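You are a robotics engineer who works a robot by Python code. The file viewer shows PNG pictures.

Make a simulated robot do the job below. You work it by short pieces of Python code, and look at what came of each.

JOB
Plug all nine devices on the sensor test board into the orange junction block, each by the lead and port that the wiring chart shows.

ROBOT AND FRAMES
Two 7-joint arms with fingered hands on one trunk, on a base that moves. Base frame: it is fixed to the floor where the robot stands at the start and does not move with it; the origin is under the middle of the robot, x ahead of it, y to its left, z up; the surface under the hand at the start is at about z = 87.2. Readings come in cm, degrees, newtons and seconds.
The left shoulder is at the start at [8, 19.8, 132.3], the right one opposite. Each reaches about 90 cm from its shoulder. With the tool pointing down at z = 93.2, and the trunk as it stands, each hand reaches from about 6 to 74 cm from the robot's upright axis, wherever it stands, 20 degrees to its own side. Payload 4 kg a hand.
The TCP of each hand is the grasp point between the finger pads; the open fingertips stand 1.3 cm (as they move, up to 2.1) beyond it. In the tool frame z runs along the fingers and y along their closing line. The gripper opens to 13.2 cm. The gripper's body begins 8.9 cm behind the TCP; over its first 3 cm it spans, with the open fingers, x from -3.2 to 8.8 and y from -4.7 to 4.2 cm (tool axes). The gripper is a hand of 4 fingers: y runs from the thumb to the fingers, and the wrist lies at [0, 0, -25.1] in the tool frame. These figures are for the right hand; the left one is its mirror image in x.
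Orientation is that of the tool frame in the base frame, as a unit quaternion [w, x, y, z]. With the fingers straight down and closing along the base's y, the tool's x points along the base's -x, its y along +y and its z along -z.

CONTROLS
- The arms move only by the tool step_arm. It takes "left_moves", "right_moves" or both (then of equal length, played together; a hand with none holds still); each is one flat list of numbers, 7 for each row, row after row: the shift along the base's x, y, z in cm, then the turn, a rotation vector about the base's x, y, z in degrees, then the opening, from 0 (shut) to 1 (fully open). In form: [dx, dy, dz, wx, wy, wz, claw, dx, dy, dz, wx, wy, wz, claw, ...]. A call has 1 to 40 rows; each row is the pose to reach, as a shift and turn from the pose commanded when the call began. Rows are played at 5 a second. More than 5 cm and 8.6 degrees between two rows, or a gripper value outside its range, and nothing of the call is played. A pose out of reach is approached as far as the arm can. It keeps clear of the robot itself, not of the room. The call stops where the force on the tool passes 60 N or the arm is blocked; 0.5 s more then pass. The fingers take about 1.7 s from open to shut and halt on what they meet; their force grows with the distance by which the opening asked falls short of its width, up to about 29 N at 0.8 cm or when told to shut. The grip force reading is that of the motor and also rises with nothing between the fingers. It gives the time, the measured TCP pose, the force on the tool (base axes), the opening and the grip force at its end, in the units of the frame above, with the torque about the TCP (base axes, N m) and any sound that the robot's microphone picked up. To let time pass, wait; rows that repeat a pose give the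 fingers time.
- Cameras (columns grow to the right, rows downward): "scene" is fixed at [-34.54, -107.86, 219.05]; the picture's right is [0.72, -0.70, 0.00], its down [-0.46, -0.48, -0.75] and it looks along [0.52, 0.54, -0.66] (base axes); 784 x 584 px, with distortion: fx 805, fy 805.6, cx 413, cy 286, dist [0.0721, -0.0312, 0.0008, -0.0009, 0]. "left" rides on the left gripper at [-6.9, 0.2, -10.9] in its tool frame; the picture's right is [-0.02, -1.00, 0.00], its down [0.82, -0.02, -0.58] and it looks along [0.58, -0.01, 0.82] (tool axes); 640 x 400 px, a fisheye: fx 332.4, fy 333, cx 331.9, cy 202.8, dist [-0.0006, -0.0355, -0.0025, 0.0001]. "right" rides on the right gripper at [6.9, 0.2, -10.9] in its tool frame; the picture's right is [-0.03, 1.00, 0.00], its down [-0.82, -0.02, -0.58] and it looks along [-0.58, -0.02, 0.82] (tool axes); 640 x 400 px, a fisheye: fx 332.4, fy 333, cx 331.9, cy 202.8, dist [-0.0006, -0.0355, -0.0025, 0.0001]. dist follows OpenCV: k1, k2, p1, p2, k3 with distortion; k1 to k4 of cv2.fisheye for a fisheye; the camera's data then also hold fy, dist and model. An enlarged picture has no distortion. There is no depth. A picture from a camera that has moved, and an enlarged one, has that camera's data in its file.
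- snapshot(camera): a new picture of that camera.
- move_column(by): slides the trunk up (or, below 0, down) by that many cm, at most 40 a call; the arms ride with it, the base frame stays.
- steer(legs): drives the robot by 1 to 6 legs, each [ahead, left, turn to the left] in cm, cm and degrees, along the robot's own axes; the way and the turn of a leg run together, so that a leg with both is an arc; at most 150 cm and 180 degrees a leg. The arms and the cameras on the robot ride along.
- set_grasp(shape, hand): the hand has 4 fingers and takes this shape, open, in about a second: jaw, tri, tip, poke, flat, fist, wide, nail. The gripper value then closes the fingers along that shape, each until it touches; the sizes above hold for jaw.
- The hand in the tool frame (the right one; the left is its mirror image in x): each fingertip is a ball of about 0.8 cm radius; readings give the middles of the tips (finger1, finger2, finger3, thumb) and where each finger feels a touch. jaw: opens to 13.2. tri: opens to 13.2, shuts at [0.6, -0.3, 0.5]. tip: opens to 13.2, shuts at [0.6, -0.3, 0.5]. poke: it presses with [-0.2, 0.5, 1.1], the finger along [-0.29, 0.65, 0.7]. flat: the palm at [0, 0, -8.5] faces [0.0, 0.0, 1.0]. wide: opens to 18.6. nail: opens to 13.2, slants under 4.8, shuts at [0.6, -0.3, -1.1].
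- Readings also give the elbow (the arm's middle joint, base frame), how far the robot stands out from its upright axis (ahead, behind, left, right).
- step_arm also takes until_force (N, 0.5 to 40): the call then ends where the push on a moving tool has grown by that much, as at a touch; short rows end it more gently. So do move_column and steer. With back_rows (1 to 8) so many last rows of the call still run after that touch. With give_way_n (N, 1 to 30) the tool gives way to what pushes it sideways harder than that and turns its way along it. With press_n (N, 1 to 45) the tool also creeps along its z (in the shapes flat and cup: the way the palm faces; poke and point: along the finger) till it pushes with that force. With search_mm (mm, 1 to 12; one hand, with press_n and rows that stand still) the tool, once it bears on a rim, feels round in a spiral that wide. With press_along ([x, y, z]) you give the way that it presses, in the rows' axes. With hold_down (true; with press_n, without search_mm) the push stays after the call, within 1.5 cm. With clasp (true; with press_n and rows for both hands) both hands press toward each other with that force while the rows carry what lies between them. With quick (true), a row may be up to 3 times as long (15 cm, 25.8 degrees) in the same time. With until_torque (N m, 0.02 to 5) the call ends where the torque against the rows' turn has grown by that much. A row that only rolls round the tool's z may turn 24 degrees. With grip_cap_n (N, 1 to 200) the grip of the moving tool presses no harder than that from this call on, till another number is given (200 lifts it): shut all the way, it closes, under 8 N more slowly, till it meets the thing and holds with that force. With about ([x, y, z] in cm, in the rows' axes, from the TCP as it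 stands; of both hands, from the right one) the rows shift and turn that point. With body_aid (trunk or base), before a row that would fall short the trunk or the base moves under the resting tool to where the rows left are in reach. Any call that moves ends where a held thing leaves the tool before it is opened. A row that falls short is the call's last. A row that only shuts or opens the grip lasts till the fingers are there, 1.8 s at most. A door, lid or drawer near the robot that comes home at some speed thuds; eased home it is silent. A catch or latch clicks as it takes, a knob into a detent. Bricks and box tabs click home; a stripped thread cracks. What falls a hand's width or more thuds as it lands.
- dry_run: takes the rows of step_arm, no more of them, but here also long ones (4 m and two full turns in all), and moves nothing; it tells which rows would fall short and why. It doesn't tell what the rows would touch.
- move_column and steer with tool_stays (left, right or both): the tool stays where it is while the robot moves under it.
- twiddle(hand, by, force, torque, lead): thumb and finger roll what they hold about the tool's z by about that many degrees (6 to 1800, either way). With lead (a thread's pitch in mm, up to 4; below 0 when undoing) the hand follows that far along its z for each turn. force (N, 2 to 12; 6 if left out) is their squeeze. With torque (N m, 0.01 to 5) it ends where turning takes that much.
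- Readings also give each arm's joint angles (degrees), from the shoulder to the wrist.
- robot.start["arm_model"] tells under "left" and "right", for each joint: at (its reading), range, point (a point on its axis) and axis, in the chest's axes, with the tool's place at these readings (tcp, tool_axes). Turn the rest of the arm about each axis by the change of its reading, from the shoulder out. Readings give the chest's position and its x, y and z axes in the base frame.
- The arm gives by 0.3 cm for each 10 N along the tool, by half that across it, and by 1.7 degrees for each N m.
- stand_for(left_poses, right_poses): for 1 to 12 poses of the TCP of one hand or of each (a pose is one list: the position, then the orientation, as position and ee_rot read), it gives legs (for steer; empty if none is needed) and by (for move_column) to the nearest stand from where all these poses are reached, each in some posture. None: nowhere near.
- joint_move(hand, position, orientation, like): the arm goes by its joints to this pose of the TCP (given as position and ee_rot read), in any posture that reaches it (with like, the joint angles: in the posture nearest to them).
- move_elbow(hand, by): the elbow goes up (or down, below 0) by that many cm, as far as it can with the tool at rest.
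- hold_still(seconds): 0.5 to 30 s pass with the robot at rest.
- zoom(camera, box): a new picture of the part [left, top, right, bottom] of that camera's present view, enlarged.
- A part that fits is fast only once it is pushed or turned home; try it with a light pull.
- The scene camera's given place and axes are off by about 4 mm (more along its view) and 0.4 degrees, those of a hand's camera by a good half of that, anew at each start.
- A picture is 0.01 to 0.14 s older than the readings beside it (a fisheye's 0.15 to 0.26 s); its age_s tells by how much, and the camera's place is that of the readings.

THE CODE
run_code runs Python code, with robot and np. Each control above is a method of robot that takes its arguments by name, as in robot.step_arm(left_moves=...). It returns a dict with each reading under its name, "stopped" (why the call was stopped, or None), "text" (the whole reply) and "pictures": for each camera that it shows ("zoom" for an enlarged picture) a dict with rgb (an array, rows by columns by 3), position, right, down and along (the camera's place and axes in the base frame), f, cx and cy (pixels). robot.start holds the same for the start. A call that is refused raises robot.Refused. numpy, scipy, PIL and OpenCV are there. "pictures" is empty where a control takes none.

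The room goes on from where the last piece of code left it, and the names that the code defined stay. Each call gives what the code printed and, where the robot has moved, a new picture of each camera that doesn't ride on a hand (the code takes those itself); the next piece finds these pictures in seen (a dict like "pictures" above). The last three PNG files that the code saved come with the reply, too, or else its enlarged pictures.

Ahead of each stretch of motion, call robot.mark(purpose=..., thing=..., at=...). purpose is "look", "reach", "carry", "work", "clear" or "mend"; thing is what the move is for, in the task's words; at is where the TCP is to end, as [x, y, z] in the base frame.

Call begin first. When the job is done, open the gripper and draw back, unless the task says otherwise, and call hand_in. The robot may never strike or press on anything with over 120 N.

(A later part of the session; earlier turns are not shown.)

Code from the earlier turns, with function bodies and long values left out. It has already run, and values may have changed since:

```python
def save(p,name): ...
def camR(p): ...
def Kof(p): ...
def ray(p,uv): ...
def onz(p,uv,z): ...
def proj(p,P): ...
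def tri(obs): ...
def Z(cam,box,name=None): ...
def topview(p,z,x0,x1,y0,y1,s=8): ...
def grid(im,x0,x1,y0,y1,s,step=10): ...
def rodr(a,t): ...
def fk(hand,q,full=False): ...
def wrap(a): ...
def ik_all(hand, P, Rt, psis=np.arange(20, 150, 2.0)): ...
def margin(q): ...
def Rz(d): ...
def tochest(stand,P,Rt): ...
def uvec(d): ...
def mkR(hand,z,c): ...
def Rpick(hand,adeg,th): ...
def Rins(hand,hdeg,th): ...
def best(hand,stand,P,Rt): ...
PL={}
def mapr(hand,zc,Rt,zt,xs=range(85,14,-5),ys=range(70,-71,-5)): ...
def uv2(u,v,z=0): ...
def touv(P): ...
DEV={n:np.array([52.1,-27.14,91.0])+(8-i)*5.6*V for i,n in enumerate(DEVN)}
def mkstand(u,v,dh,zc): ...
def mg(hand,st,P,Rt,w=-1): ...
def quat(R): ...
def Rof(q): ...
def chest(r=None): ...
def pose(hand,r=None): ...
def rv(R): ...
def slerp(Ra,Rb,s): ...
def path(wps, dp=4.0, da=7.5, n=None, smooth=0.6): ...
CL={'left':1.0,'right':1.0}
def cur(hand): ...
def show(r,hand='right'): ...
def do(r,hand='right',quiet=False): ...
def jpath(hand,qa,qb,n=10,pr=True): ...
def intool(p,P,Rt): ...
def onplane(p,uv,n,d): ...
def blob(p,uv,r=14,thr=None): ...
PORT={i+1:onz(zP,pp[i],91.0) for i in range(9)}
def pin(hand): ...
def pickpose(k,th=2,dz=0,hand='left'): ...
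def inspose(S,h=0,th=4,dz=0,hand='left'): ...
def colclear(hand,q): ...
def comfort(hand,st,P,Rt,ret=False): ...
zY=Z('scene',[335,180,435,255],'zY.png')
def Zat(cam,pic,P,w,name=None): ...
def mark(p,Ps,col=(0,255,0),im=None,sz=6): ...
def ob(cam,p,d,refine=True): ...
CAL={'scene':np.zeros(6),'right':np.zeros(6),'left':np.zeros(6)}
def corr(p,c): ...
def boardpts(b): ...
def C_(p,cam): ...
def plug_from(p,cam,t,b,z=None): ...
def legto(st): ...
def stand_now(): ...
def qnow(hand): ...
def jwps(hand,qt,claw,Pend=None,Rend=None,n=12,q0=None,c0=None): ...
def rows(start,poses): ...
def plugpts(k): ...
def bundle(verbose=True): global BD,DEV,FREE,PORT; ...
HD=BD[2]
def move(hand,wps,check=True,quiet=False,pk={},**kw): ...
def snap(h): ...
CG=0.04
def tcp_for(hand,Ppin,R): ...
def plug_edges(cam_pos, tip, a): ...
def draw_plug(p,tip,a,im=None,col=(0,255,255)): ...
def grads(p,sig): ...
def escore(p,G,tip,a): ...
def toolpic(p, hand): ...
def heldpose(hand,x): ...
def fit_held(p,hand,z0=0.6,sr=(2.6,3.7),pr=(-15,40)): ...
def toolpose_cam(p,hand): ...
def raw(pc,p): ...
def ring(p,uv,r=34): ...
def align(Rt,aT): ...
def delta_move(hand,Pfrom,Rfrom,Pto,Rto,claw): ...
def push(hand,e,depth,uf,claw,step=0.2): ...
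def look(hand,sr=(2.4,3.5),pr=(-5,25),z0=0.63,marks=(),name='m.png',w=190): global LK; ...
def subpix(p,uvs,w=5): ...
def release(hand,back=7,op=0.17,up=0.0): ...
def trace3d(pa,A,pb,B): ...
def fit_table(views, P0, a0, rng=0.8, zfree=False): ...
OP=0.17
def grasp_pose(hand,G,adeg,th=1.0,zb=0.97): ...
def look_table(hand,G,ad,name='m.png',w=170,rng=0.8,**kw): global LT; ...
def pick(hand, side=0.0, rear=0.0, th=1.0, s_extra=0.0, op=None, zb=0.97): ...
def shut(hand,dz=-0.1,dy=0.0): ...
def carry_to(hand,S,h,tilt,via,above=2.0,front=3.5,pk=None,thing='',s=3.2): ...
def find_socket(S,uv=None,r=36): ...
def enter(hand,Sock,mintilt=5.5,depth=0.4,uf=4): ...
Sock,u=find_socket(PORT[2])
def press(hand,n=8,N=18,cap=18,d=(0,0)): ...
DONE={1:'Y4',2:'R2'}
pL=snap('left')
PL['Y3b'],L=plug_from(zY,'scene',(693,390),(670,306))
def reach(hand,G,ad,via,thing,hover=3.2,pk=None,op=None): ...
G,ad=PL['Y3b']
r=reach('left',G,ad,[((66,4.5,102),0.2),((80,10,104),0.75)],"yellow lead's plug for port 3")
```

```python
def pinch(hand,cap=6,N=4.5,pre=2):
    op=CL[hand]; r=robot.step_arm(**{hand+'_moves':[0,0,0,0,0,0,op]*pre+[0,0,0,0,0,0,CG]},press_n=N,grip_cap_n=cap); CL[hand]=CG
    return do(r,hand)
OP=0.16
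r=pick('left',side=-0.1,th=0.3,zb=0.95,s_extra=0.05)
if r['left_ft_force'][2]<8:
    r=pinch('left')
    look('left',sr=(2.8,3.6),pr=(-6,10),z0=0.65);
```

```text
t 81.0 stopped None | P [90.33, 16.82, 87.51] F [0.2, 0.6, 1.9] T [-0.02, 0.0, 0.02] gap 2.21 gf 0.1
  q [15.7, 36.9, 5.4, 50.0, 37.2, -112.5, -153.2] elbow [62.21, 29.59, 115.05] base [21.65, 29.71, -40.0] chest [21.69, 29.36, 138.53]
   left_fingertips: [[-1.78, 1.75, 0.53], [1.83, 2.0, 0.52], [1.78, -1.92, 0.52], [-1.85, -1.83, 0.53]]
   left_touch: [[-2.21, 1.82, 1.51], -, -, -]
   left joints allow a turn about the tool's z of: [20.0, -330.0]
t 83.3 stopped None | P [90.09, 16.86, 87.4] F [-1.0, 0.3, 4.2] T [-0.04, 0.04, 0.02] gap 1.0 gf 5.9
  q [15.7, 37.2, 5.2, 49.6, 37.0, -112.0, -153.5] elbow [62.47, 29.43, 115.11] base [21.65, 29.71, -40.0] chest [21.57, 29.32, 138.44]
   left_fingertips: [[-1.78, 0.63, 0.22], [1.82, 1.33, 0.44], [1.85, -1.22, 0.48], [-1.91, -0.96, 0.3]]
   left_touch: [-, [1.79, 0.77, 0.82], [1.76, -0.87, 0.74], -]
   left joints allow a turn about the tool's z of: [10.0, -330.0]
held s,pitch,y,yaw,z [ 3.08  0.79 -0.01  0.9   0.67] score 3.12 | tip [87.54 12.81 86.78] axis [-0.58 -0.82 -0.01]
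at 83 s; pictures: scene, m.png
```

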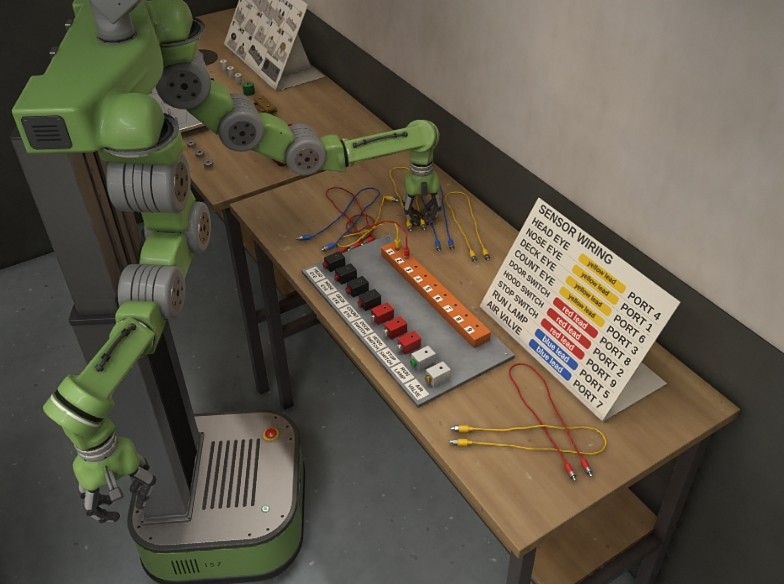

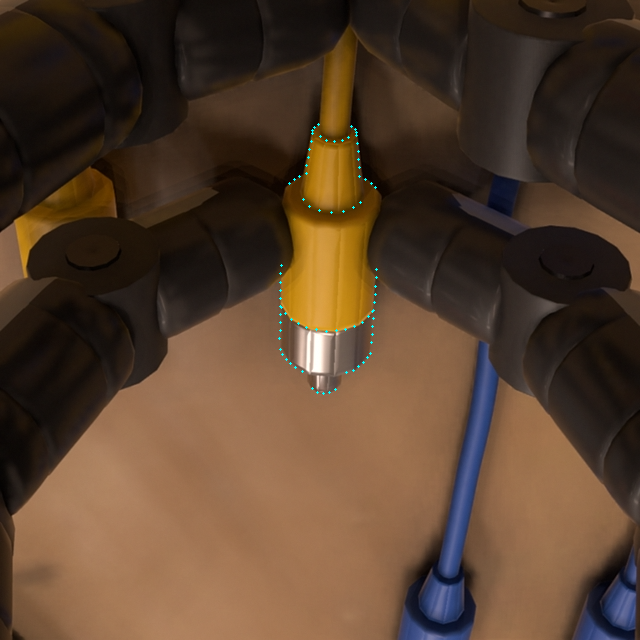

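```python
r=carry_to('left',PORT[3],13,6,[((86,11,96),0.2),((77,0.5,104),0.8),((71,0,103),1.0)],front=0,thing="yellow lead's plug to port 3",pk=dict(dp=3,da=7,smooth=0.5))
if r: look('left',sr=(2.8,3.6),pr=(-10,20),z0=0.72,marks=[PORT[3],PORT[4]]); save(LK['p'],'l.png'); s2=Z('scene',[300,150,500,300],'s.png')
```

```text
t 87.6 stopped None | P [71.97, 0.31, 97.05] F [0.9, -0.3, -0.4] T [0.01, 0.03, 0.0] gap 0.97 gf 6.1
  q [-40.6, 10.1, 4.9, 68.5, -54.6, -99.1, -143.7] elbow [42.35, 29.03, 106.58] base [21.65, 29.71, -40.0] chest [21.35, 29.28, 138.57]
   left_fingertips: [[-1.79, 0.53, 0.22], [1.79, 1.24, 0.48], [1.86, -1.3, 0.53], [-1.91, -0.96, 0.3]]
   left_touch: [-, [1.78, 0.68, 0.7], [1.8, -0.76, 0.79], -]
   left joints allow a turn about the tool's z of: [30.0, -310.0]
held s,pitch,y,yaw,z [ 3.11  4.92 -0.03  0.94  0.81] score 2.31 | tip [72.65  0.34 92.07] axis [-0.02  0.01 -1.  ]
at 89 s; pictures: scene, m.png, l.png, s.png
```

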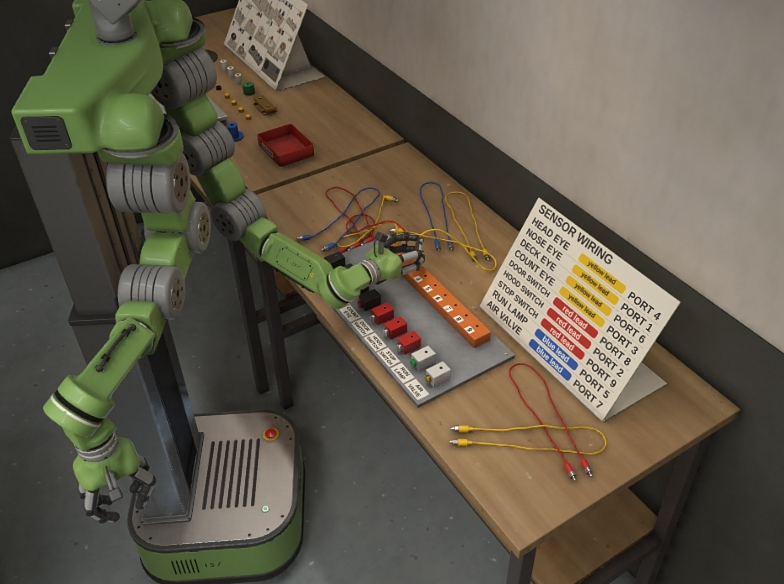

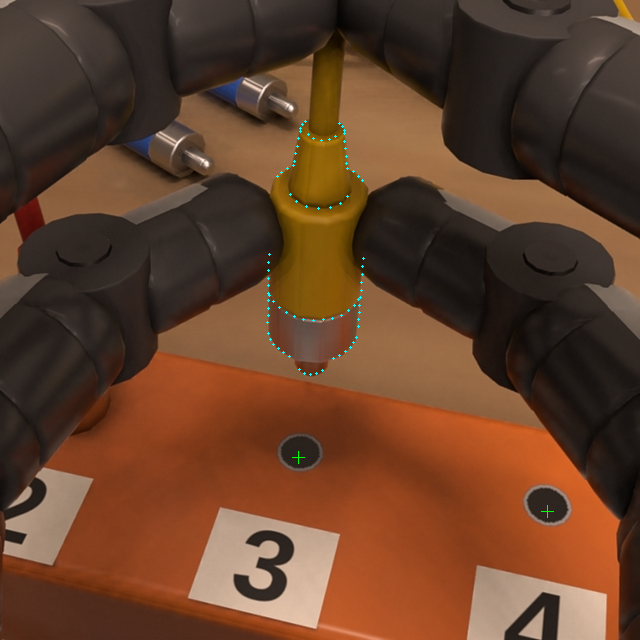

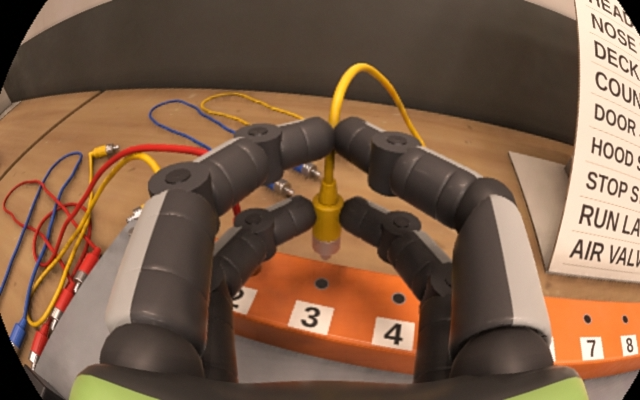

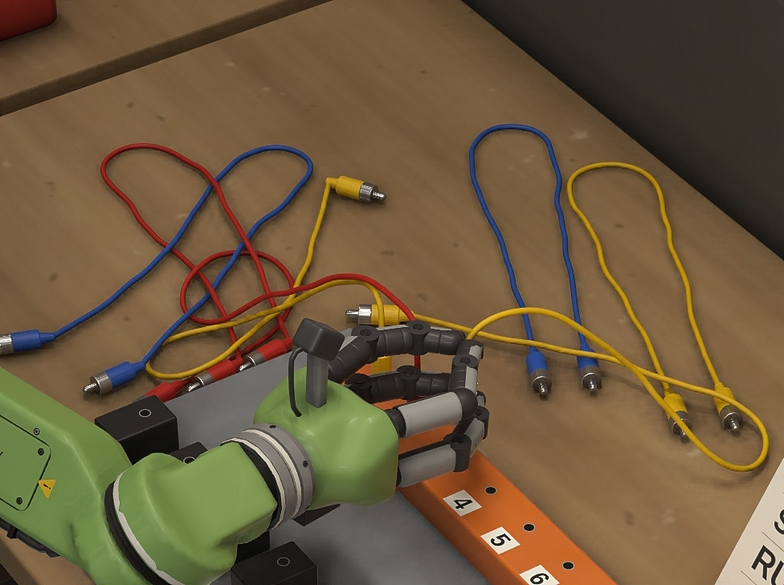

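```python
def insert(hand,S,key=None):
    Sock,u=find_socket(S)
    if key is not None: ob(hand,LK['l'],{key:u},False)
    enter(hand,Sock)
    look(hand,sr=(LK['x'][0]-0.3,LK['x'][0]+0.2),pr=(LK['x'][1]-9,LK['x'][1]+9),z0=LK['x'][4]-0.05,marks=[Sock],name='m1.png')
    return Sock
Sock=insert('left',PORT[3],3)
```

```text
socket px [300.74 450.67] at [72.36  0.44 90.25] off model [ 0.12 -0.04  0.  ]
tilt 4.9 height 1.82 lateral [-0.29  0.1 ]
t 91.4 stopped None | P [71.53, 0.63, 94.87] F [0.6, -0.3, 3.5] T [-0.03, -0.01, 0.02] gap 0.97 gf 6.0
  q [-41.0, 11.6, 3.0, 64.7, -55.3, -99.1, -138.6] elbow [42.12, 28.58, 106.69] base [21.65, 29.71, -40.0] chest [21.33, 29.38, 138.49]
   left_fingertips: [[-1.79, 0.53, 0.22], [1.79, 1.24, 0.48], [1.86, -1.3, 0.53], [-1.91, -0.96, 0.3]]
   left_touch: [-, [1.82, 0.69, 0.66], [1.76, -0.66, 0.74], -]
   left joints allow a turn about the tool's z of: [30.0, -310.0]
held s,pitch,y,yaw,z [ 3.08  5.2  -0.03  0.86  0.83] score 2.3 | tip [72.35  0.35 90.08] axis [-0.01 -0.   -1.  ]
at 92 s; pictures: scene, m1.png
```

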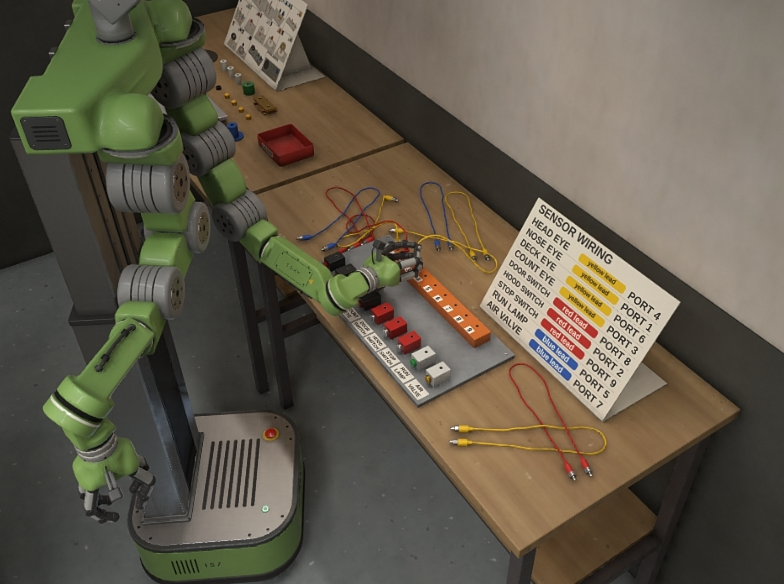

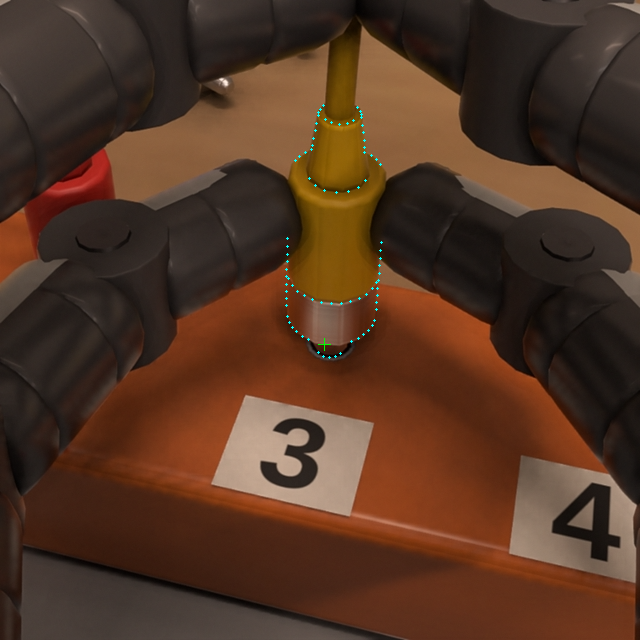

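```python
def finish(hand,back=7,up=1.5,n=6,op=0.16):
    r=press(hand,n=n)
    if 'snap' in r['text']:
        release(hand,back=back,op=op,up=up); return True
    look(hand,sr=(2.3,3.4),pr=(-10,20),z0=0.75); return False
ok=finish('left'); print(ok)
if ok:
    DONE[3]='Y3'; pL=snap('left'); save(pL,'l.png'); s2=Z('scene',[375,175,505,290],'s.png'); lB=Z('left',[200,20,500,200],'lB.png')
```

```text
t 97.3 stopped None | P [71.43, 0.44, 94.16] F [-2.7, 1.3, 16.9] T [0.08, 0.01, 0.03] gap 0.71 gf 18.1
  q [-41.0, 13.4, 1.7, 61.4, -56.1, -99.0, -135.7] elbow [42.28, 28.26, 106.68] base [21.65, 29.71, -40.0] chest [21.16, 29.33, 138.58]
   left_fingertips: [[-1.81, 0.31, 0.28], [1.79, 1.24, 0.48], [1.82, -1.11, 0.49], [-1.87, -0.56, 0.23]]
   left_touch: [-, [1.84, 0.75, 0.53], [1.83, -0.58, 0.62], -]
   left joints allow a turn about the tool's z of: [40.0, -300.0]
   heard: snap
went 0.71
t 99.3 stopped None | P [64.57, 0.23, 95.37] F [0.0, -0.3, 0.1] T [-0.02, -0.03, -0.01] gap 2.12 gf 0.0
  q [-51.0, 10.3, 3.9, 66.2, -46.8, -112.6, -132.4] elbow [40.15, 28.74, 106.54] base [21.65, 29.71, -40.0] chest [21.56, 29.24, 138.59]
   left_fingertips: [[-1.76, 1.81, 0.49], [1.76, 1.84, 0.5], [1.82, -1.96, 0.5], [-1.83, -1.88, 0.51]]
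   left joints allow a turn about the tool's z of: [40.0, -300.0]
True
at 99 s; pictures: scene, l.png, s.png, lB.png
```

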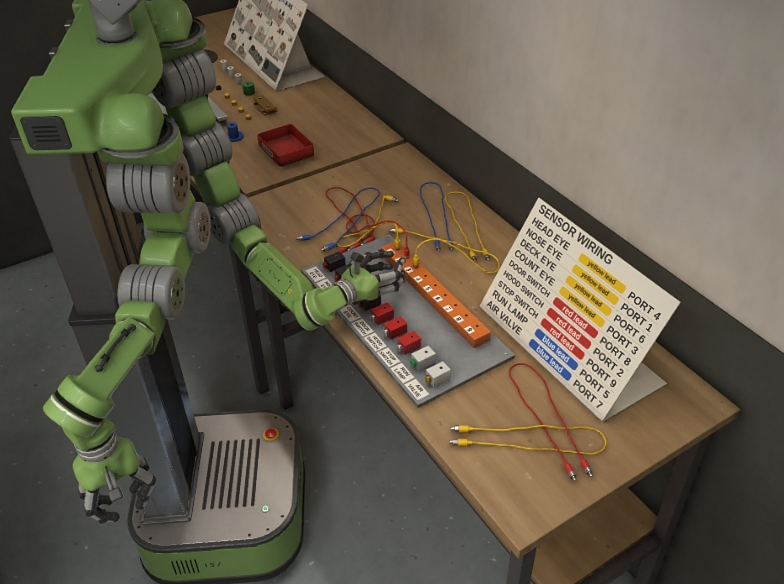

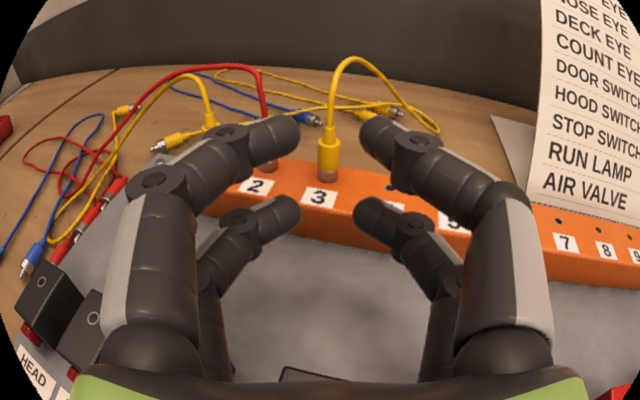

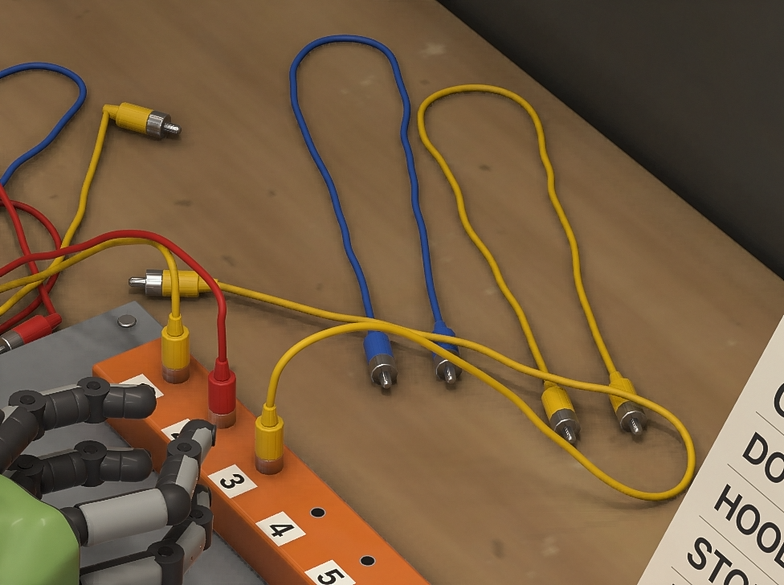

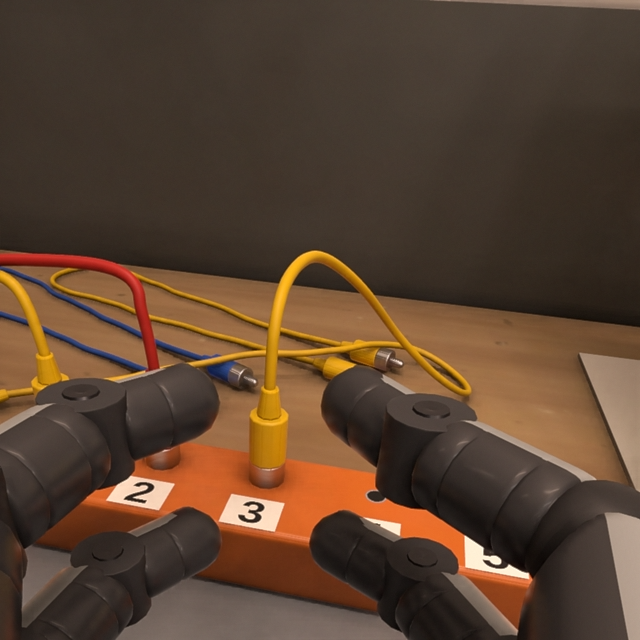

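```python
sc_=C_(s2,'scene'); lc_=C_(lB,'left')
print(trace3d(sc_,[(271,410),(275,375),(300,343),(345,328),(380,326),(420,338),(470,367),(520,405),(570,450),(620,487),(660,496)],lc_,[(270,392),(273,330),(285,280),(315,255),(345,275),(380,325),(420,370),(455,393),(470,390)]).round(1))
print(trace3d(sc_,[(690,475),(682,432),(650,404),(610,390),(560,379),(510,363),(470,346),(420,333),(370,322),(300,308)],lc_,[(470,390),(455,368),(420,348),(380,344),(340,349),(290,354),(240,355),(200,362),(160,372),(110,380)]).round(1))
for k,(t,b) in {'Y2a':((572,440),(545,378)),'Y2b':((638,433),(615,373)),'B1a':((386,386),(372,320)),'B1b':((450,381),(438,322)),'Y3a':((130,283),(218,285)),'Y4b':((181,131),(106,109))}.items():
    print(k,plug_from(s2,'scene',t,b),PL[k]); 
    if k in ('Y3a','Y4b'): PL[k]=plug_from(s2,'scene',t,b)[0]
```

```text
[[ 69.2  -2.7  97.3]
 [ 72.6   0.5  95.7]
 [ 74.    0.1  97.1]
 [ 76.1  -0.8  97.3]
 [ 78.1  -1.2  96.5]
 [ 79.8  -2.3  95.5]
 [ 81.9  -3.8  93.4]
 [ 83.6  -5.6  91.1]
 [ 84.9  -7.9  88.8]
 [ 86.1 -10.3  87.1]
 [ 87.7 -11.6  86.5]]
[[ 90.  -11.6  86.3]
 [ 91.6  -9.6  87.1]
 [ 91.8  -7.3  87.4]
 [ 90.9  -5.3  87.6]
 [ 89.6  -3.1  87.9]
 [ 88.8  -0.3  87.8]
 [ 88.3   2.1  87.8]
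 [ 87.3   4.7  87.7]
 [ 86.8   7.7  87. ]
 [ 83.9  10.   88. ]]
Y2a ((array([89.27, -3.  , 86.7 ]), np.float64(-121.85840777845077)), np.float64(5.081886709773844)) (array([89.17, -3.08, 86.65]), np.float64(-124.25894052765317))
Y2b ((array([92.13, -5.12, 86.7 ]), np.float64(-124.39341793148907)), np.float64(4.891514572041963)) (array([92.05, -5.02, 86.65]), np.float64(-124.20086234923468))
B1a ((array([86.07,  6.53, 86.7 ]), np.float64(-128.07582389103948)), np.float64(5.4878853101906)) (array([85.98,  6.26, 86.65]), np.float64(-127.10441778123257))
B1b ((array([88.57,  4.25, 86.7 ]), np.float64(-129.06085873329044)), np.float64(4.901379567390242)) (array([88.74,  4.21, 86.65]), np.float64(-126.92523237351755))
Y3a ((array([82.54, 16.9 , 86.7 ]), np.float64(133.48760342241752)), np.float64(4.654114588157009)) (array([86.24, 17.42, 86.65]), np.float64(-124.54715946016509))
Y4b ((array([90.7 , 30.24, 86.7 ]), np.float64(-70.83142174474267)), np.float64(4.699483125961305)) (array([84.  , 27.02, 86.65]), np.float64(-60.920545136811526))
at 99 s; pictures: none, as the robot has not moved
```

```python
def ik_near(hand,P,R,qref,st=None,w7=None):
    cp,cR=chest()
    Pc,Rc=(cR.T@(P-cp),cR.T@R) if st is None else tochest(st,P,R)
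    Q=ik_all(hand,Pc,Rc); Q=Q[Q[:,5]<0]
    if not len(Q): return None
    cost=np.abs(Q[:,1:4]-qref[1:4]).sum(1)*0.15+np.maximum(0,14-margin(Q))*3
    return Q[cost.argmin()]
def jroute(hand,poses,claw,n=8,verbose=True):
    q=qnow(hand); c=cur(hand); out=[]
    for P,R in poses:
        qt=ik_near(hand,np.array(P,float),R,q)
        if qt is None: print('no IK',P); return None
        w=jwps(hand,qt,claw,np.array(P,float),R,n=n,q0=q,c0=c); out+=w[1:]; q=qt; c=w[-1]
        if verbose: print(qt.round(),'min z',round(min(x[0][2] for x in w),1))
    return out
G,ad=PL['Y3a']; Pg,Rg=grasp_pose('left',G,ad,0.3); print(Pg)
P,Rt=pose('left')
w=jroute('left',[((68,2,106),Rpick('left',-100,-45)),((82,12,105),Rpick('left',40,0)),(Pg+[0,0,9],Rg),(Pg+[0,0,3.2],Rg)],OP)
c=cur('left'); ps=path([c]+w,da=8.3,smooth=0.4); print(len(ps))
for p in ps[::3]: print(p[0],p[1][:,2],p[1][:,0])
print(robot.dry_run(left_moves=rows(c,ps[:40]))['text'])
print([comfort('left',stand_now(),*inspose(DEV['COUNT'],h,6),True) for h in (-15,0,15)])
```

```text
[83.76 15.61 87.48]
no IK (68, 2, 106)
Traceback (most recent call last):
  File "code69", line 20, in <module>
    c=cur('left'); ps=path([c]+w,da=8.3,smooth=0.4); print(len(ps))
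                           ~~~^~
TypeError: can only concatenate list (not "NoneType") to list
at 99 s; pictures: none, as the robot has not moved
```

```python
def jsweep(hand,Pend,Rend,claw,posfun,n=14,qt=None):
    # orientation follows a joint-space line, position follows the given via points
    q=qnow(hand); qt=ik_near(hand,Pend,Rend,q) if qt is None else qt; print('q',q,'->',qt.round())
    w=jwps(hand,qt,claw,Pend,Rend,n=n); S=[0]+[f for p,f in posfun]+[1]; Ps=np.array([w[0][0]]+[p for p,f in posfun]+[Pend],float)
    return [(np.array([np.interp(i/n,S,Ps[:,k]) for k in range(3)]),R,c) for i,(P,R,c) in enumerate(w)][1:]
w=jsweep('left',Pg+[0,0,12],Rg,OP,[((65,2,103),0.25),((78,11,105),0.7)])+[(Pg+[0,0,3.2],Rg,OP)]
c=cur('left'); ps=path([c]+w,da=8.3,smooth=0.4); print(len(ps))
for p in ps[::3]: print(p[0],p[1][:,2],p[1][:,0])
print(robot.dry_run(left_moves=rows(c,ps[:40]))['text'])
print([comfort('left',stand_now(),*inspose(DEV['COUNT'],h,6),True) for h in (-15,0,15)])
```

```text
q [ -51.    10.3    3.9   66.2  -46.8 -112.6 -132.4] -> [  11.   14.   43.   54.   60. -147.  132.]
41
[64.59  0.33 95.81] [ 0.99  0.07 -0.12] [-0.11 -0.09 -0.99]
[64.73  0.88 98.18] [ 0.95  0.19 -0.23] [-0.12 -0.46 -0.88]
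[ 64.86   1.43 100.55] [ 0.89  0.29 -0.34] [-0.01 -0.75 -0.66]
[ 65.45   2.2  102.49] [ 0.81  0.37 -0.45] [ 0.2  -0.9  -0.38]
[ 67.18   3.51 103.33] [ 0.71  0.43 -0.56] [ 0.46 -0.88 -0.08]
[ 69.42   5.06 103.68] [ 0.61  0.45 -0.65] [ 0.7  -0.69  0.17]
[ 71.67   6.62 104.03] [ 0.5   0.46 -0.74] [ 0.86 -0.36  0.36]
[ 73.92   8.17 104.37] [ 0.39  0.43 -0.81] [0.89 0.03 0.45]
[ 76.23   9.78 104.72] [ 0.29  0.39 -0.88] [0.78 0.44 0.45]
[ 78.36  11.3  104.6 ] [ 0.2   0.32 -0.93] [0.53 0.76 0.38]
[ 79.93  12.54 103.15] [ 0.12  0.24 -0.96] [0.18 0.95 0.26]
[ 81.5   13.8  101.65] [ 0.05  0.15 -0.99] [-0.2   0.97  0.14]
[ 83.12  15.09 100.1 ] [ 0.01  0.05 -1.  ] [-0.56  0.82  0.03]
[83.76 15.61 92.44] [-0.  0. -1.] [-0.69  0.73  0.01]
every row is in reach
left fingertips at the last pose, as now bent (base frame): [[86.5, 15.6, 92.0], [84.0, 18.3, 92.0], [81.3, 15.7, 92.0], [83.8, 13.0, 92.0]]
[(22, [-61, -15, 16, 80, -61, -88, -145]), (11, [-62, -17, 63, 19, -50, -107, -120]), (17, [-61, 4, 37, 27, -34, -126, -111])]
at 99 s; pictures: scene
```

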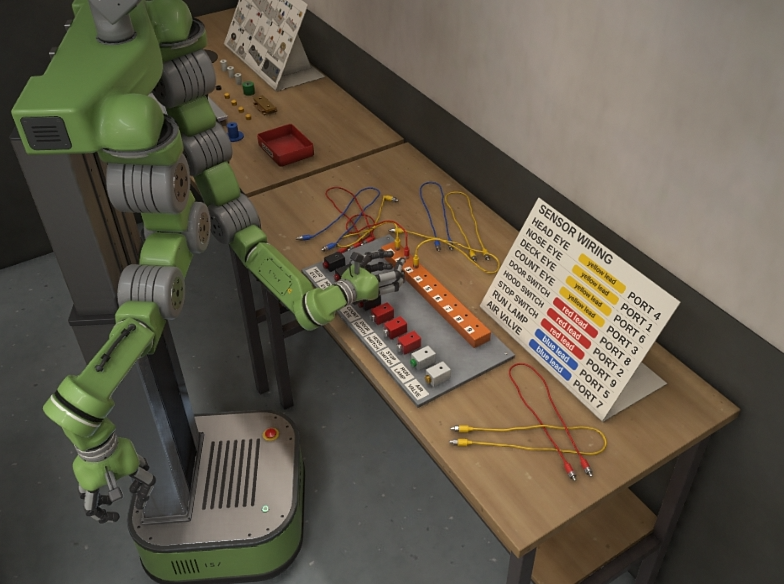

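```python
def runpath(hand,ps,check=True,**kw):
    k=int(np.ceil(len(ps)/40)); m=int(np.ceil(len(ps)/k)); c=cur(hand)
    for i in range(k):
        seg=ps[i*m:(i+1)*m]; rw={hand+'_moves':rows(c,seg)}
        if check:
            d=robot.dry_run(**rw)
            if 'every row is in reach' not in d['text']: print(d['text']); return None
        r=robot.step_arm(**rw,**kw); CL[hand]=seg[-1][2]; do(r,hand,quiet=i<k-1 and r['stopped'] is None); c=seg[-1]
        if r['stopped']: return r
    return r
robot.mark(purpose="reach",thing="free plug of the yellow lead in port 3",at=Pg.round(1).tolist())
w=jsweep('left',Pg+[0,0,11],Rg,OP,[((65,2,103),0.22),((78,11,105),0.7)])+[(Pg+[0,0,3.2],Rg,OP)]
ps=path([cur('left')]+w,da=8.3,smooth=0.4,n=40)
r=runpath('left',ps)
if r: look_table('left',G,ad)
```

```text
q [ -51.    10.3    3.9   66.2  -46.8 -112.6 -132.4] -> [  11.   16.   38.   58.   60. -147.  132.]
t 107.9 stopped None | P [84.07, 15.51, 90.79] F [0.2, -0.1, -0.2] T [0.04, 0.03, -0.02] gap 2.12 gf 0.0
  q [11.3, 8.4, 58.0, 25.7, 36.8, -112.7, 109.1] elbow [57.16, 30.27, 118.62] base [21.65, 29.71, -40.0] chest [21.59, 29.28, 138.64]
   left_fingertips: [[-1.77, 1.87, 0.51], [1.76, 1.84, 0.5], [1.82, -1.96, 0.5], [-1.83, -1.88, 0.51]]
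   left joints allow a turn about the tool's z of: [290.0, -70.0]
plug [82.57 16.99 86.74] head 132.6 pitch 1.5 score 2.81 shift [0.04 0.09 0.04]
at 108 s; pictures: scene, m.png
```

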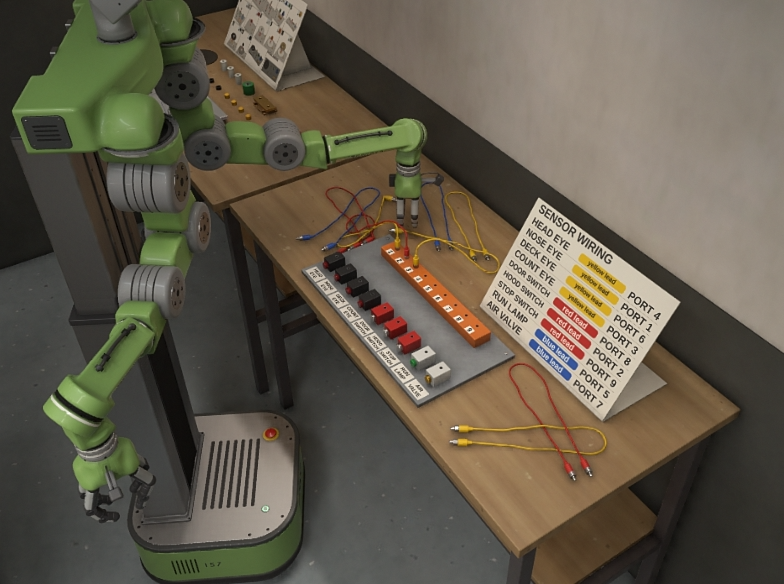

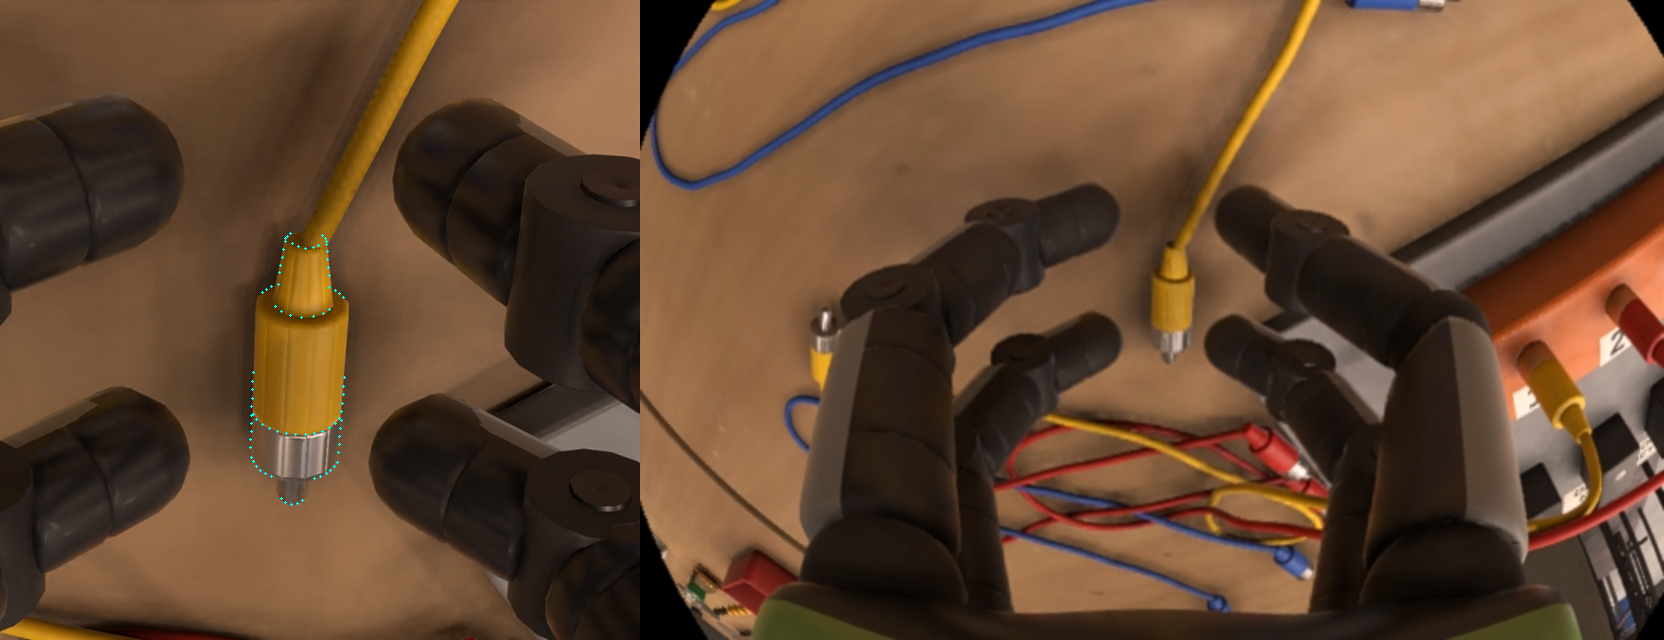

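```python
r=pick('left',side=0,th=0.3,zb=0.97,s_extra=0.1)
r=pinch('left')
look('left',sr=(2.9,3.6),pr=(-6,10),z0=0.65,name='m1.png')
def carry_j(hand,S,h,tilt,posfun,thing,above=2.0,s=3.2,pre=(0,0,3.5),qt=None,lift=2.5):
    P,Rt=pose(hand); Ri=Rins(hand,HD+h,tilt); Pi=tcp_for(hand,S+[0,0,s+above],Ri)
    robot.mark(purpose="carry",thing=thing,at=(Pi-[0,0,above+1]).round(1).tolist())
    w=[(P+[0,0,lift],Rt,CL[hand])]+jsweep(hand,Pi+pre,Ri,CL[hand],[(P+[0,0,lift],0.001)]+posfun,qt=qt)+[(Pi,Ri,CL[hand])]
    return path([cur(hand)]+w,dp=3,da=8.2,smooth=0.4)
ps=carry_j('left',DEV['COUNT'],-10,6,[((82,19,98),0.2),((76,21,104),0.45),((64,14,104),0.75)],"yellow lead's plug to COUNT EYE")
print(len(ps))
for p in ps[::4]: print(p[0],p[1][:,2],p[1][:,0])
print(robot.dry_run(left_moves=rows(cur('left'),ps[:40]))['text'])
```

```text
t 109.6 stopped None | P [83.59, 15.55, 87.63] F [0.2, -0.7, 0.9] T [-0.01, 0.01, -0.01] gap 2.12 gf 0.1
  q [11.1, 8.9, 53.5, 25.7, 34.5, -107.5, 105.6] elbow [56.98, 30.23, 117.34] base [21.65, 29.71, -40.0] chest [21.61, 29.27, 138.64]
   left_fingertips: [[-1.77, 1.87, 0.51], [1.76, 1.84, 0.5], [1.82, -1.96, 0.5], [-1.83, -1.88, 0.51]]
   left joints allow a turn about the tool's z of: [280.0, -70.0]
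t 110.7 stopped None | P [83.63, 15.45, 87.45] F [0.6, -0.8, 4.0] T [0.01, 0.05, 0.0] gap 0.89 gf 6.2
  q [11.1, 9.1, 53.1, 25.7, 34.3, -107.1, 105.4] elbow [57.37, 30.17, 117.33] base [21.65, 29.71, -40.0] chest [21.54, 29.38, 138.56]
   left_fingertips: [[-1.82, 1.33, 0.51], [1.79, 1.45, 0.62], [1.82, -1.45, 0.6], [-1.92, -1.35, 0.59]]
   left_touch: [-, [1.73, 1.01, 1.23], [1.69, -1.05, 1.3], -]
   left joints allow a turn about the tool's z of: [280.0, -70.0]
held s,pitch,y,yaw,z [3.19 1.12 0.01 1.73 0.62] score 2.94 | tip [80.32 19.24 86.73] axis [-0.65  0.76 -0.01]
q [  11.1    9.1   53.1   25.7   34.3 -107.1  105.4] -> [ -61.  -32.   54.   62.  -56.  -96. -146.]
44
[83.62 15.47 88.88] [-0.01  0.   -1.  ] [-0.67  0.74  0.  ]
[82.92 16.99 93.44] [ 0.07  0.1  -0.99] [-0.25  0.96  0.08]
[82.04 18.58 97.1 ] [ 0.18  0.19 -0.97] [0.25 0.94 0.23]
[80.17 19.61 99.83] [ 0.31  0.25 -0.92] [0.67 0.63 0.39]
[ 77.85  20.38 102.15] [ 0.45  0.27 -0.85] [0.86 0.13 0.49]
[ 75.07  20.26 103.78] [ 0.59  0.25 -0.77] [ 0.78 -0.41  0.46]
[ 71.35  18.29 104.  ] [ 0.71  0.2  -0.67] [ 0.49 -0.83  0.28]
[ 67.45  16.01 104.  ] [ 0.82  0.11 -0.56] [ 0.11 -0.99 -0.04]
[ 63.78  12.93 103.68] [ 0.9  -0.01 -0.43] [-0.21 -0.88 -0.43]
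[ 60.98   7.89 102.51] [ 0.94 -0.15 -0.29] [-0.33 -0.54 -0.78]
[ 58.23   2.34 101.16] [ 0.94 -0.3  -0.15] [-0.18 -0.1  -0.98]
every row is in reach
left fingertips at the last pose, as now bent (base frame): [[59.7, 5.0, 102.6], [59.1, 4.6, 99.1], [58.6, 2.2, 99.7], [59.5, 3.3, 103.2]]
at 112 s; pictures: scene, m1.png
```

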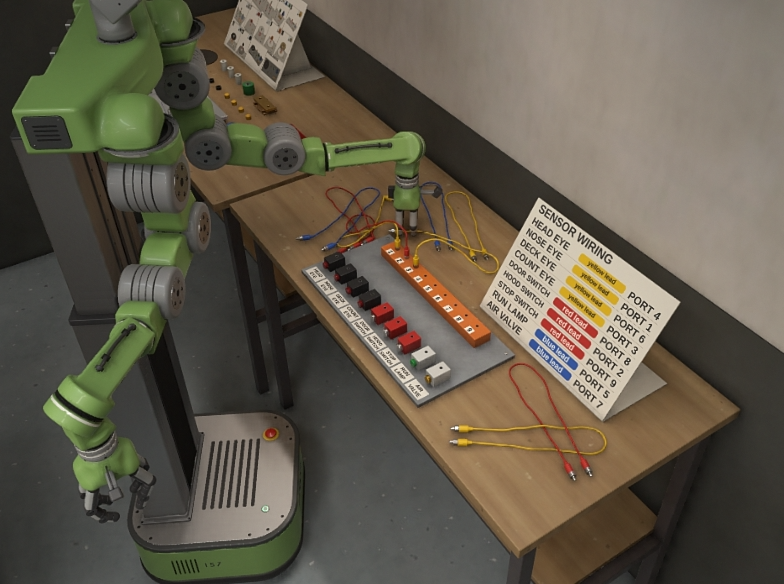

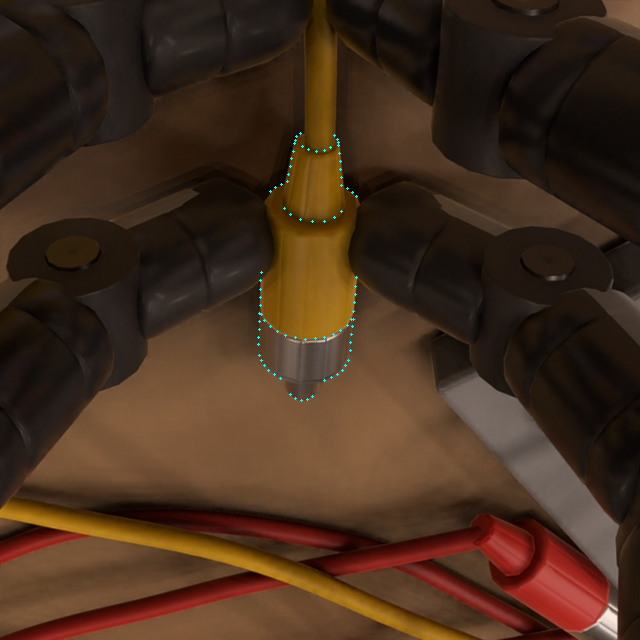

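```python
r=runpath('left',ps)
if r: look('left',sr=(2.8,3.6),pr=(-12,22),z0=0.72,marks=[DEV['COUNT']]); save(LK['p'],'l.png'); s2=Z('scene',[300,170,500,320],'s.png')
```

```text
t 122.5 stopped None | P [57.2, 0.82, 96.89] F [-0.5, 0.3, -0.1] T [0.03, 0.01, 0.01] gap 0.83 gf 6.4
  q [-62.2, -30.7, 53.5, 54.8, -56.8, -96.1, -139.4] elbow [40.21, 38.41, 109.46] base [21.65, 29.71, -40.0] chest [21.48, 29.33, 138.14]
   left_fingertips: [[-1.86, 0.83, 0.25], [1.81, 1.37, 0.51], [1.78, -1.2, 0.47], [-1.91, -0.89, 0.28]]
   left_touch: [-, [1.86, 0.67, 0.67], [1.8, -0.6, 0.53], -]
   left joints allow a turn about the tool's z of: [40.0, -320.0]
held s,pitch,y,yaw,z [3.27 3.35 0.02 1.36 0.75] score 2.78 | tip [57.75  0.79 91.87] axis [-0.04  0.04 -1.  ]
at 123 s; pictures: scene, m.png, l.png, s.png
```

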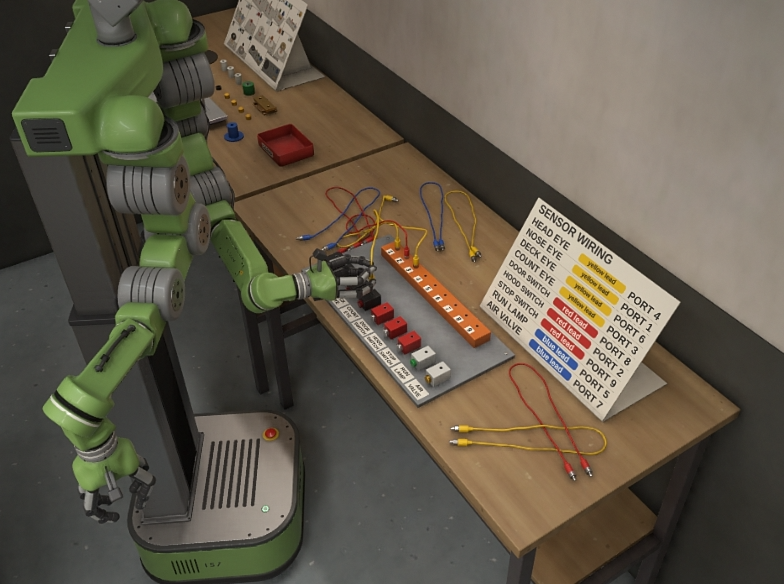

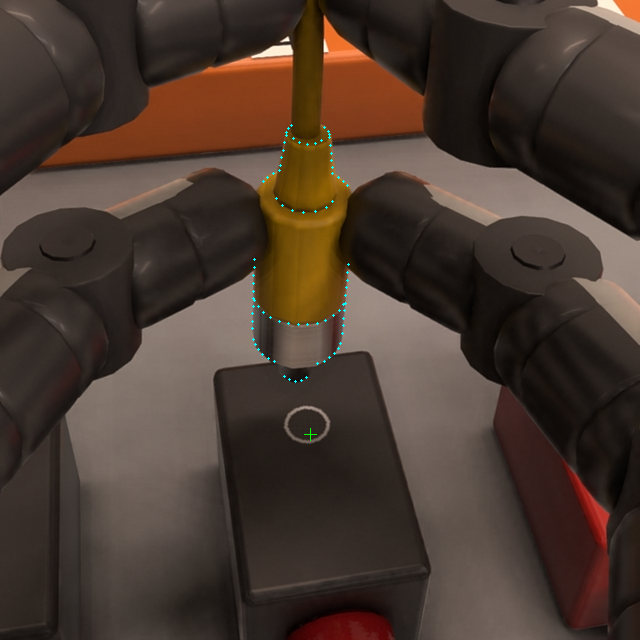

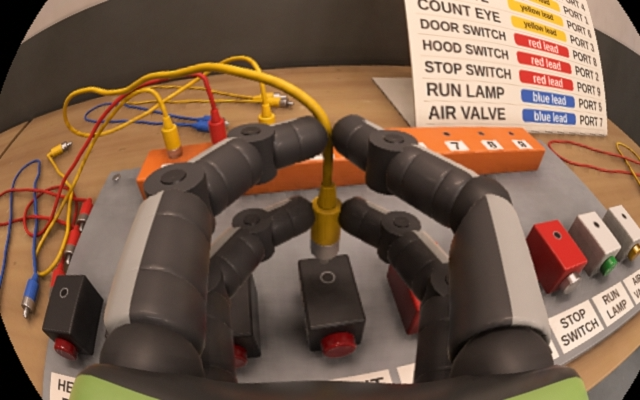

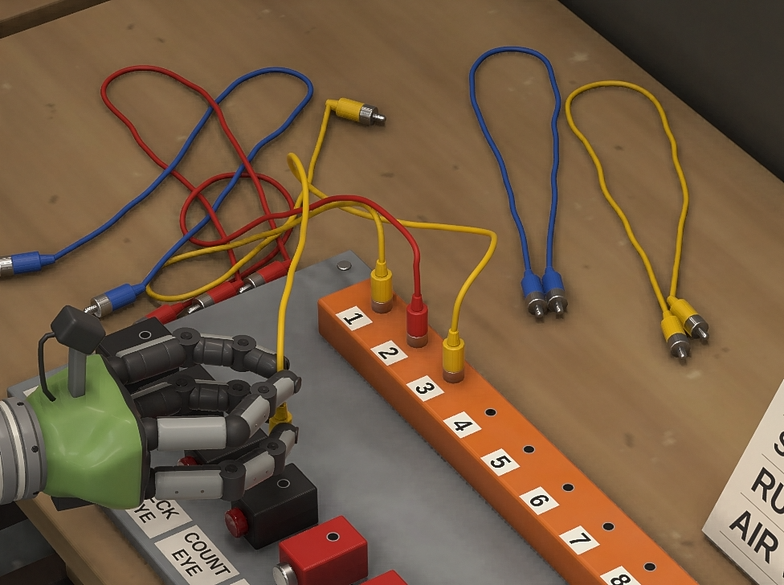

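```python
def insert(hand,S,key=None,uv=None,mintilt=5.5):
    Sock,u=find_socket(S,uv)
    if key is not None: ob(hand,LK['l'],{key:u},False)
    enter(hand,Sock,mintilt=mintilt)
    look(hand,sr=(LK['x'][0]-0.3,LK['x'][0]+0.2),pr=(LK['x'][1]-9,LK['x'][1]+9),z0=LK['x'][4]-0.05,marks=[Sock],name='m1.png')
    return Sock
Sock=insert('left',DEV['COUNT'],'COUNT',uv=(307,425),mintilt=0)
```

```text
socket px [307. 425.] at [57.9   0.5  90.22] off model [ 0.2  -0.02  0.  ]
tilt 3.4 height 1.65 lateral [ 0.14 -0.29]
t 124.8 stopped stopped in row 7 (left hand): the force on the tool changed by as much as was asked; the commanded pose now lies on the row's line, as far along as the tool got | P [57.22, 0.52, 95.09] F [-0.3, 0.0, 2.8] T [0.02, 0.0, 0.02] gap 0.83 gf 5.8
  q [-62.3, -25.9, 48.5, 50.3, -60.1, -96.8, -132.4] elbow [39.91, 37.06, 108.94] base [21.65, 29.71, -40.0] chest [21.46, 29.36, 138.14]
   left_fingertips: [[-1.86, 0.83, 0.25], [1.81, 1.37, 0.51], [1.78, -1.2, 0.47], [-1.91, -0.89, 0.28]]
   left_touch: [-, [1.93, 0.66, 0.65], [1.83, -0.64, 0.67], -]
   left joints allow a turn about the tool's z of: [40.0, -310.0]
   stopped in row 7 (left hand): the force on the tool changed by as much as was asked; the commanded pose now lies on the row's line, as far along as the tool got
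held s,pitch,y,yaw,z [3.21 0.62 0.02 2.47 0.68] score 2.85 | tip [57.81  0.46 90.11] axis [-0.04  0.03 -1.  ]
at 125 s; pictures: scene, m1.png
```

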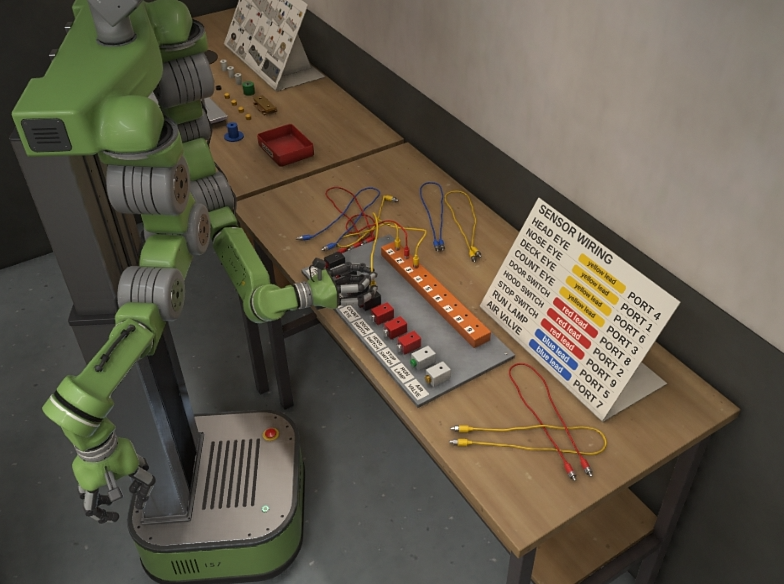

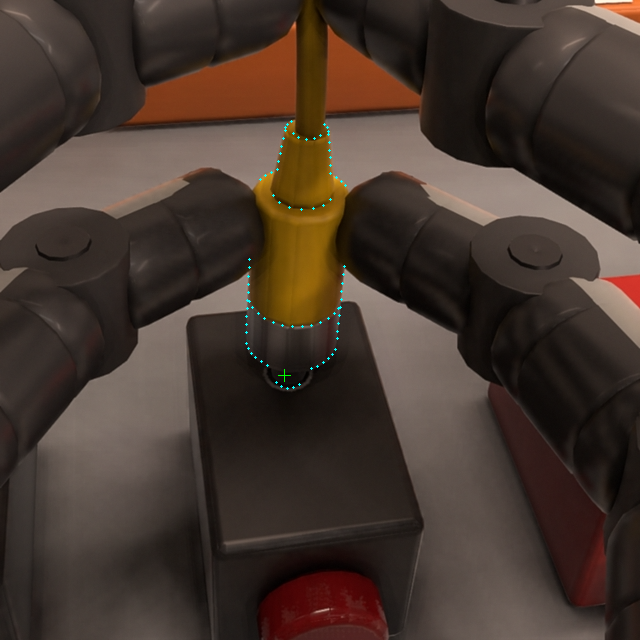

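```python
ok=finish('left',back=5,up=2,op=0.17); print(ok)
if ok:
    DONE['COUNT']='Y3'; pL=snap('left'); save(pL,'l.png'); s2=Z('scene',[420,215,500,275],'s.png')
```

```text
t 127.6 stopped None | P [57.12, 0.63, 94.31] F [-0.5, 3.1, 16.5] T [0.04, -0.08, -0.01] gap 0.76 gf 17.9
  q [-62.4, -23.8, 46.4, 48.3, -60.7, -97.3, -130.1] elbow [39.6, 36.65, 108.78] base [21.65, 29.71, -40.0] chest [21.18, 29.51, 138.16]
   left_fingertips: [[-1.75, 0.69, 0.32], [1.81, 1.24, 0.49], [1.83, -1.08, 0.48], [-1.87, -0.79, 0.44]]
   left_touch: [-, [1.93, 0.74, 0.47], [1.81, -0.62, 0.51], -]
   left joints allow a turn about the tool's z of: [50.0, -310.0]
   heard: snap
went 0.78
t 129.3 stopped None | P [52.62, 2.33, 95.85] F [0.1, -0.3, 0.4] T [0.0, -0.01, -0.01] gap 2.26 gf 0.0
  q [-71.9, -27.5, 49.1, 52.7, -51.4, -109.3, -127.7] elbow [39.57, 37.99, 109.04] base [21.65, 29.71, -40.0] chest [21.41, 29.26, 138.08]
   left_fingertips: [[-1.84, 1.95, 0.63], [1.74, 1.82, 0.58], [1.81, -1.85, 0.52], [-1.9, -2.03, 0.43]]
   left joints allow a turn about the tool's z of: [50.0, -300.0]
True
at 129 s; pictures: scene, l.png, s.png
```

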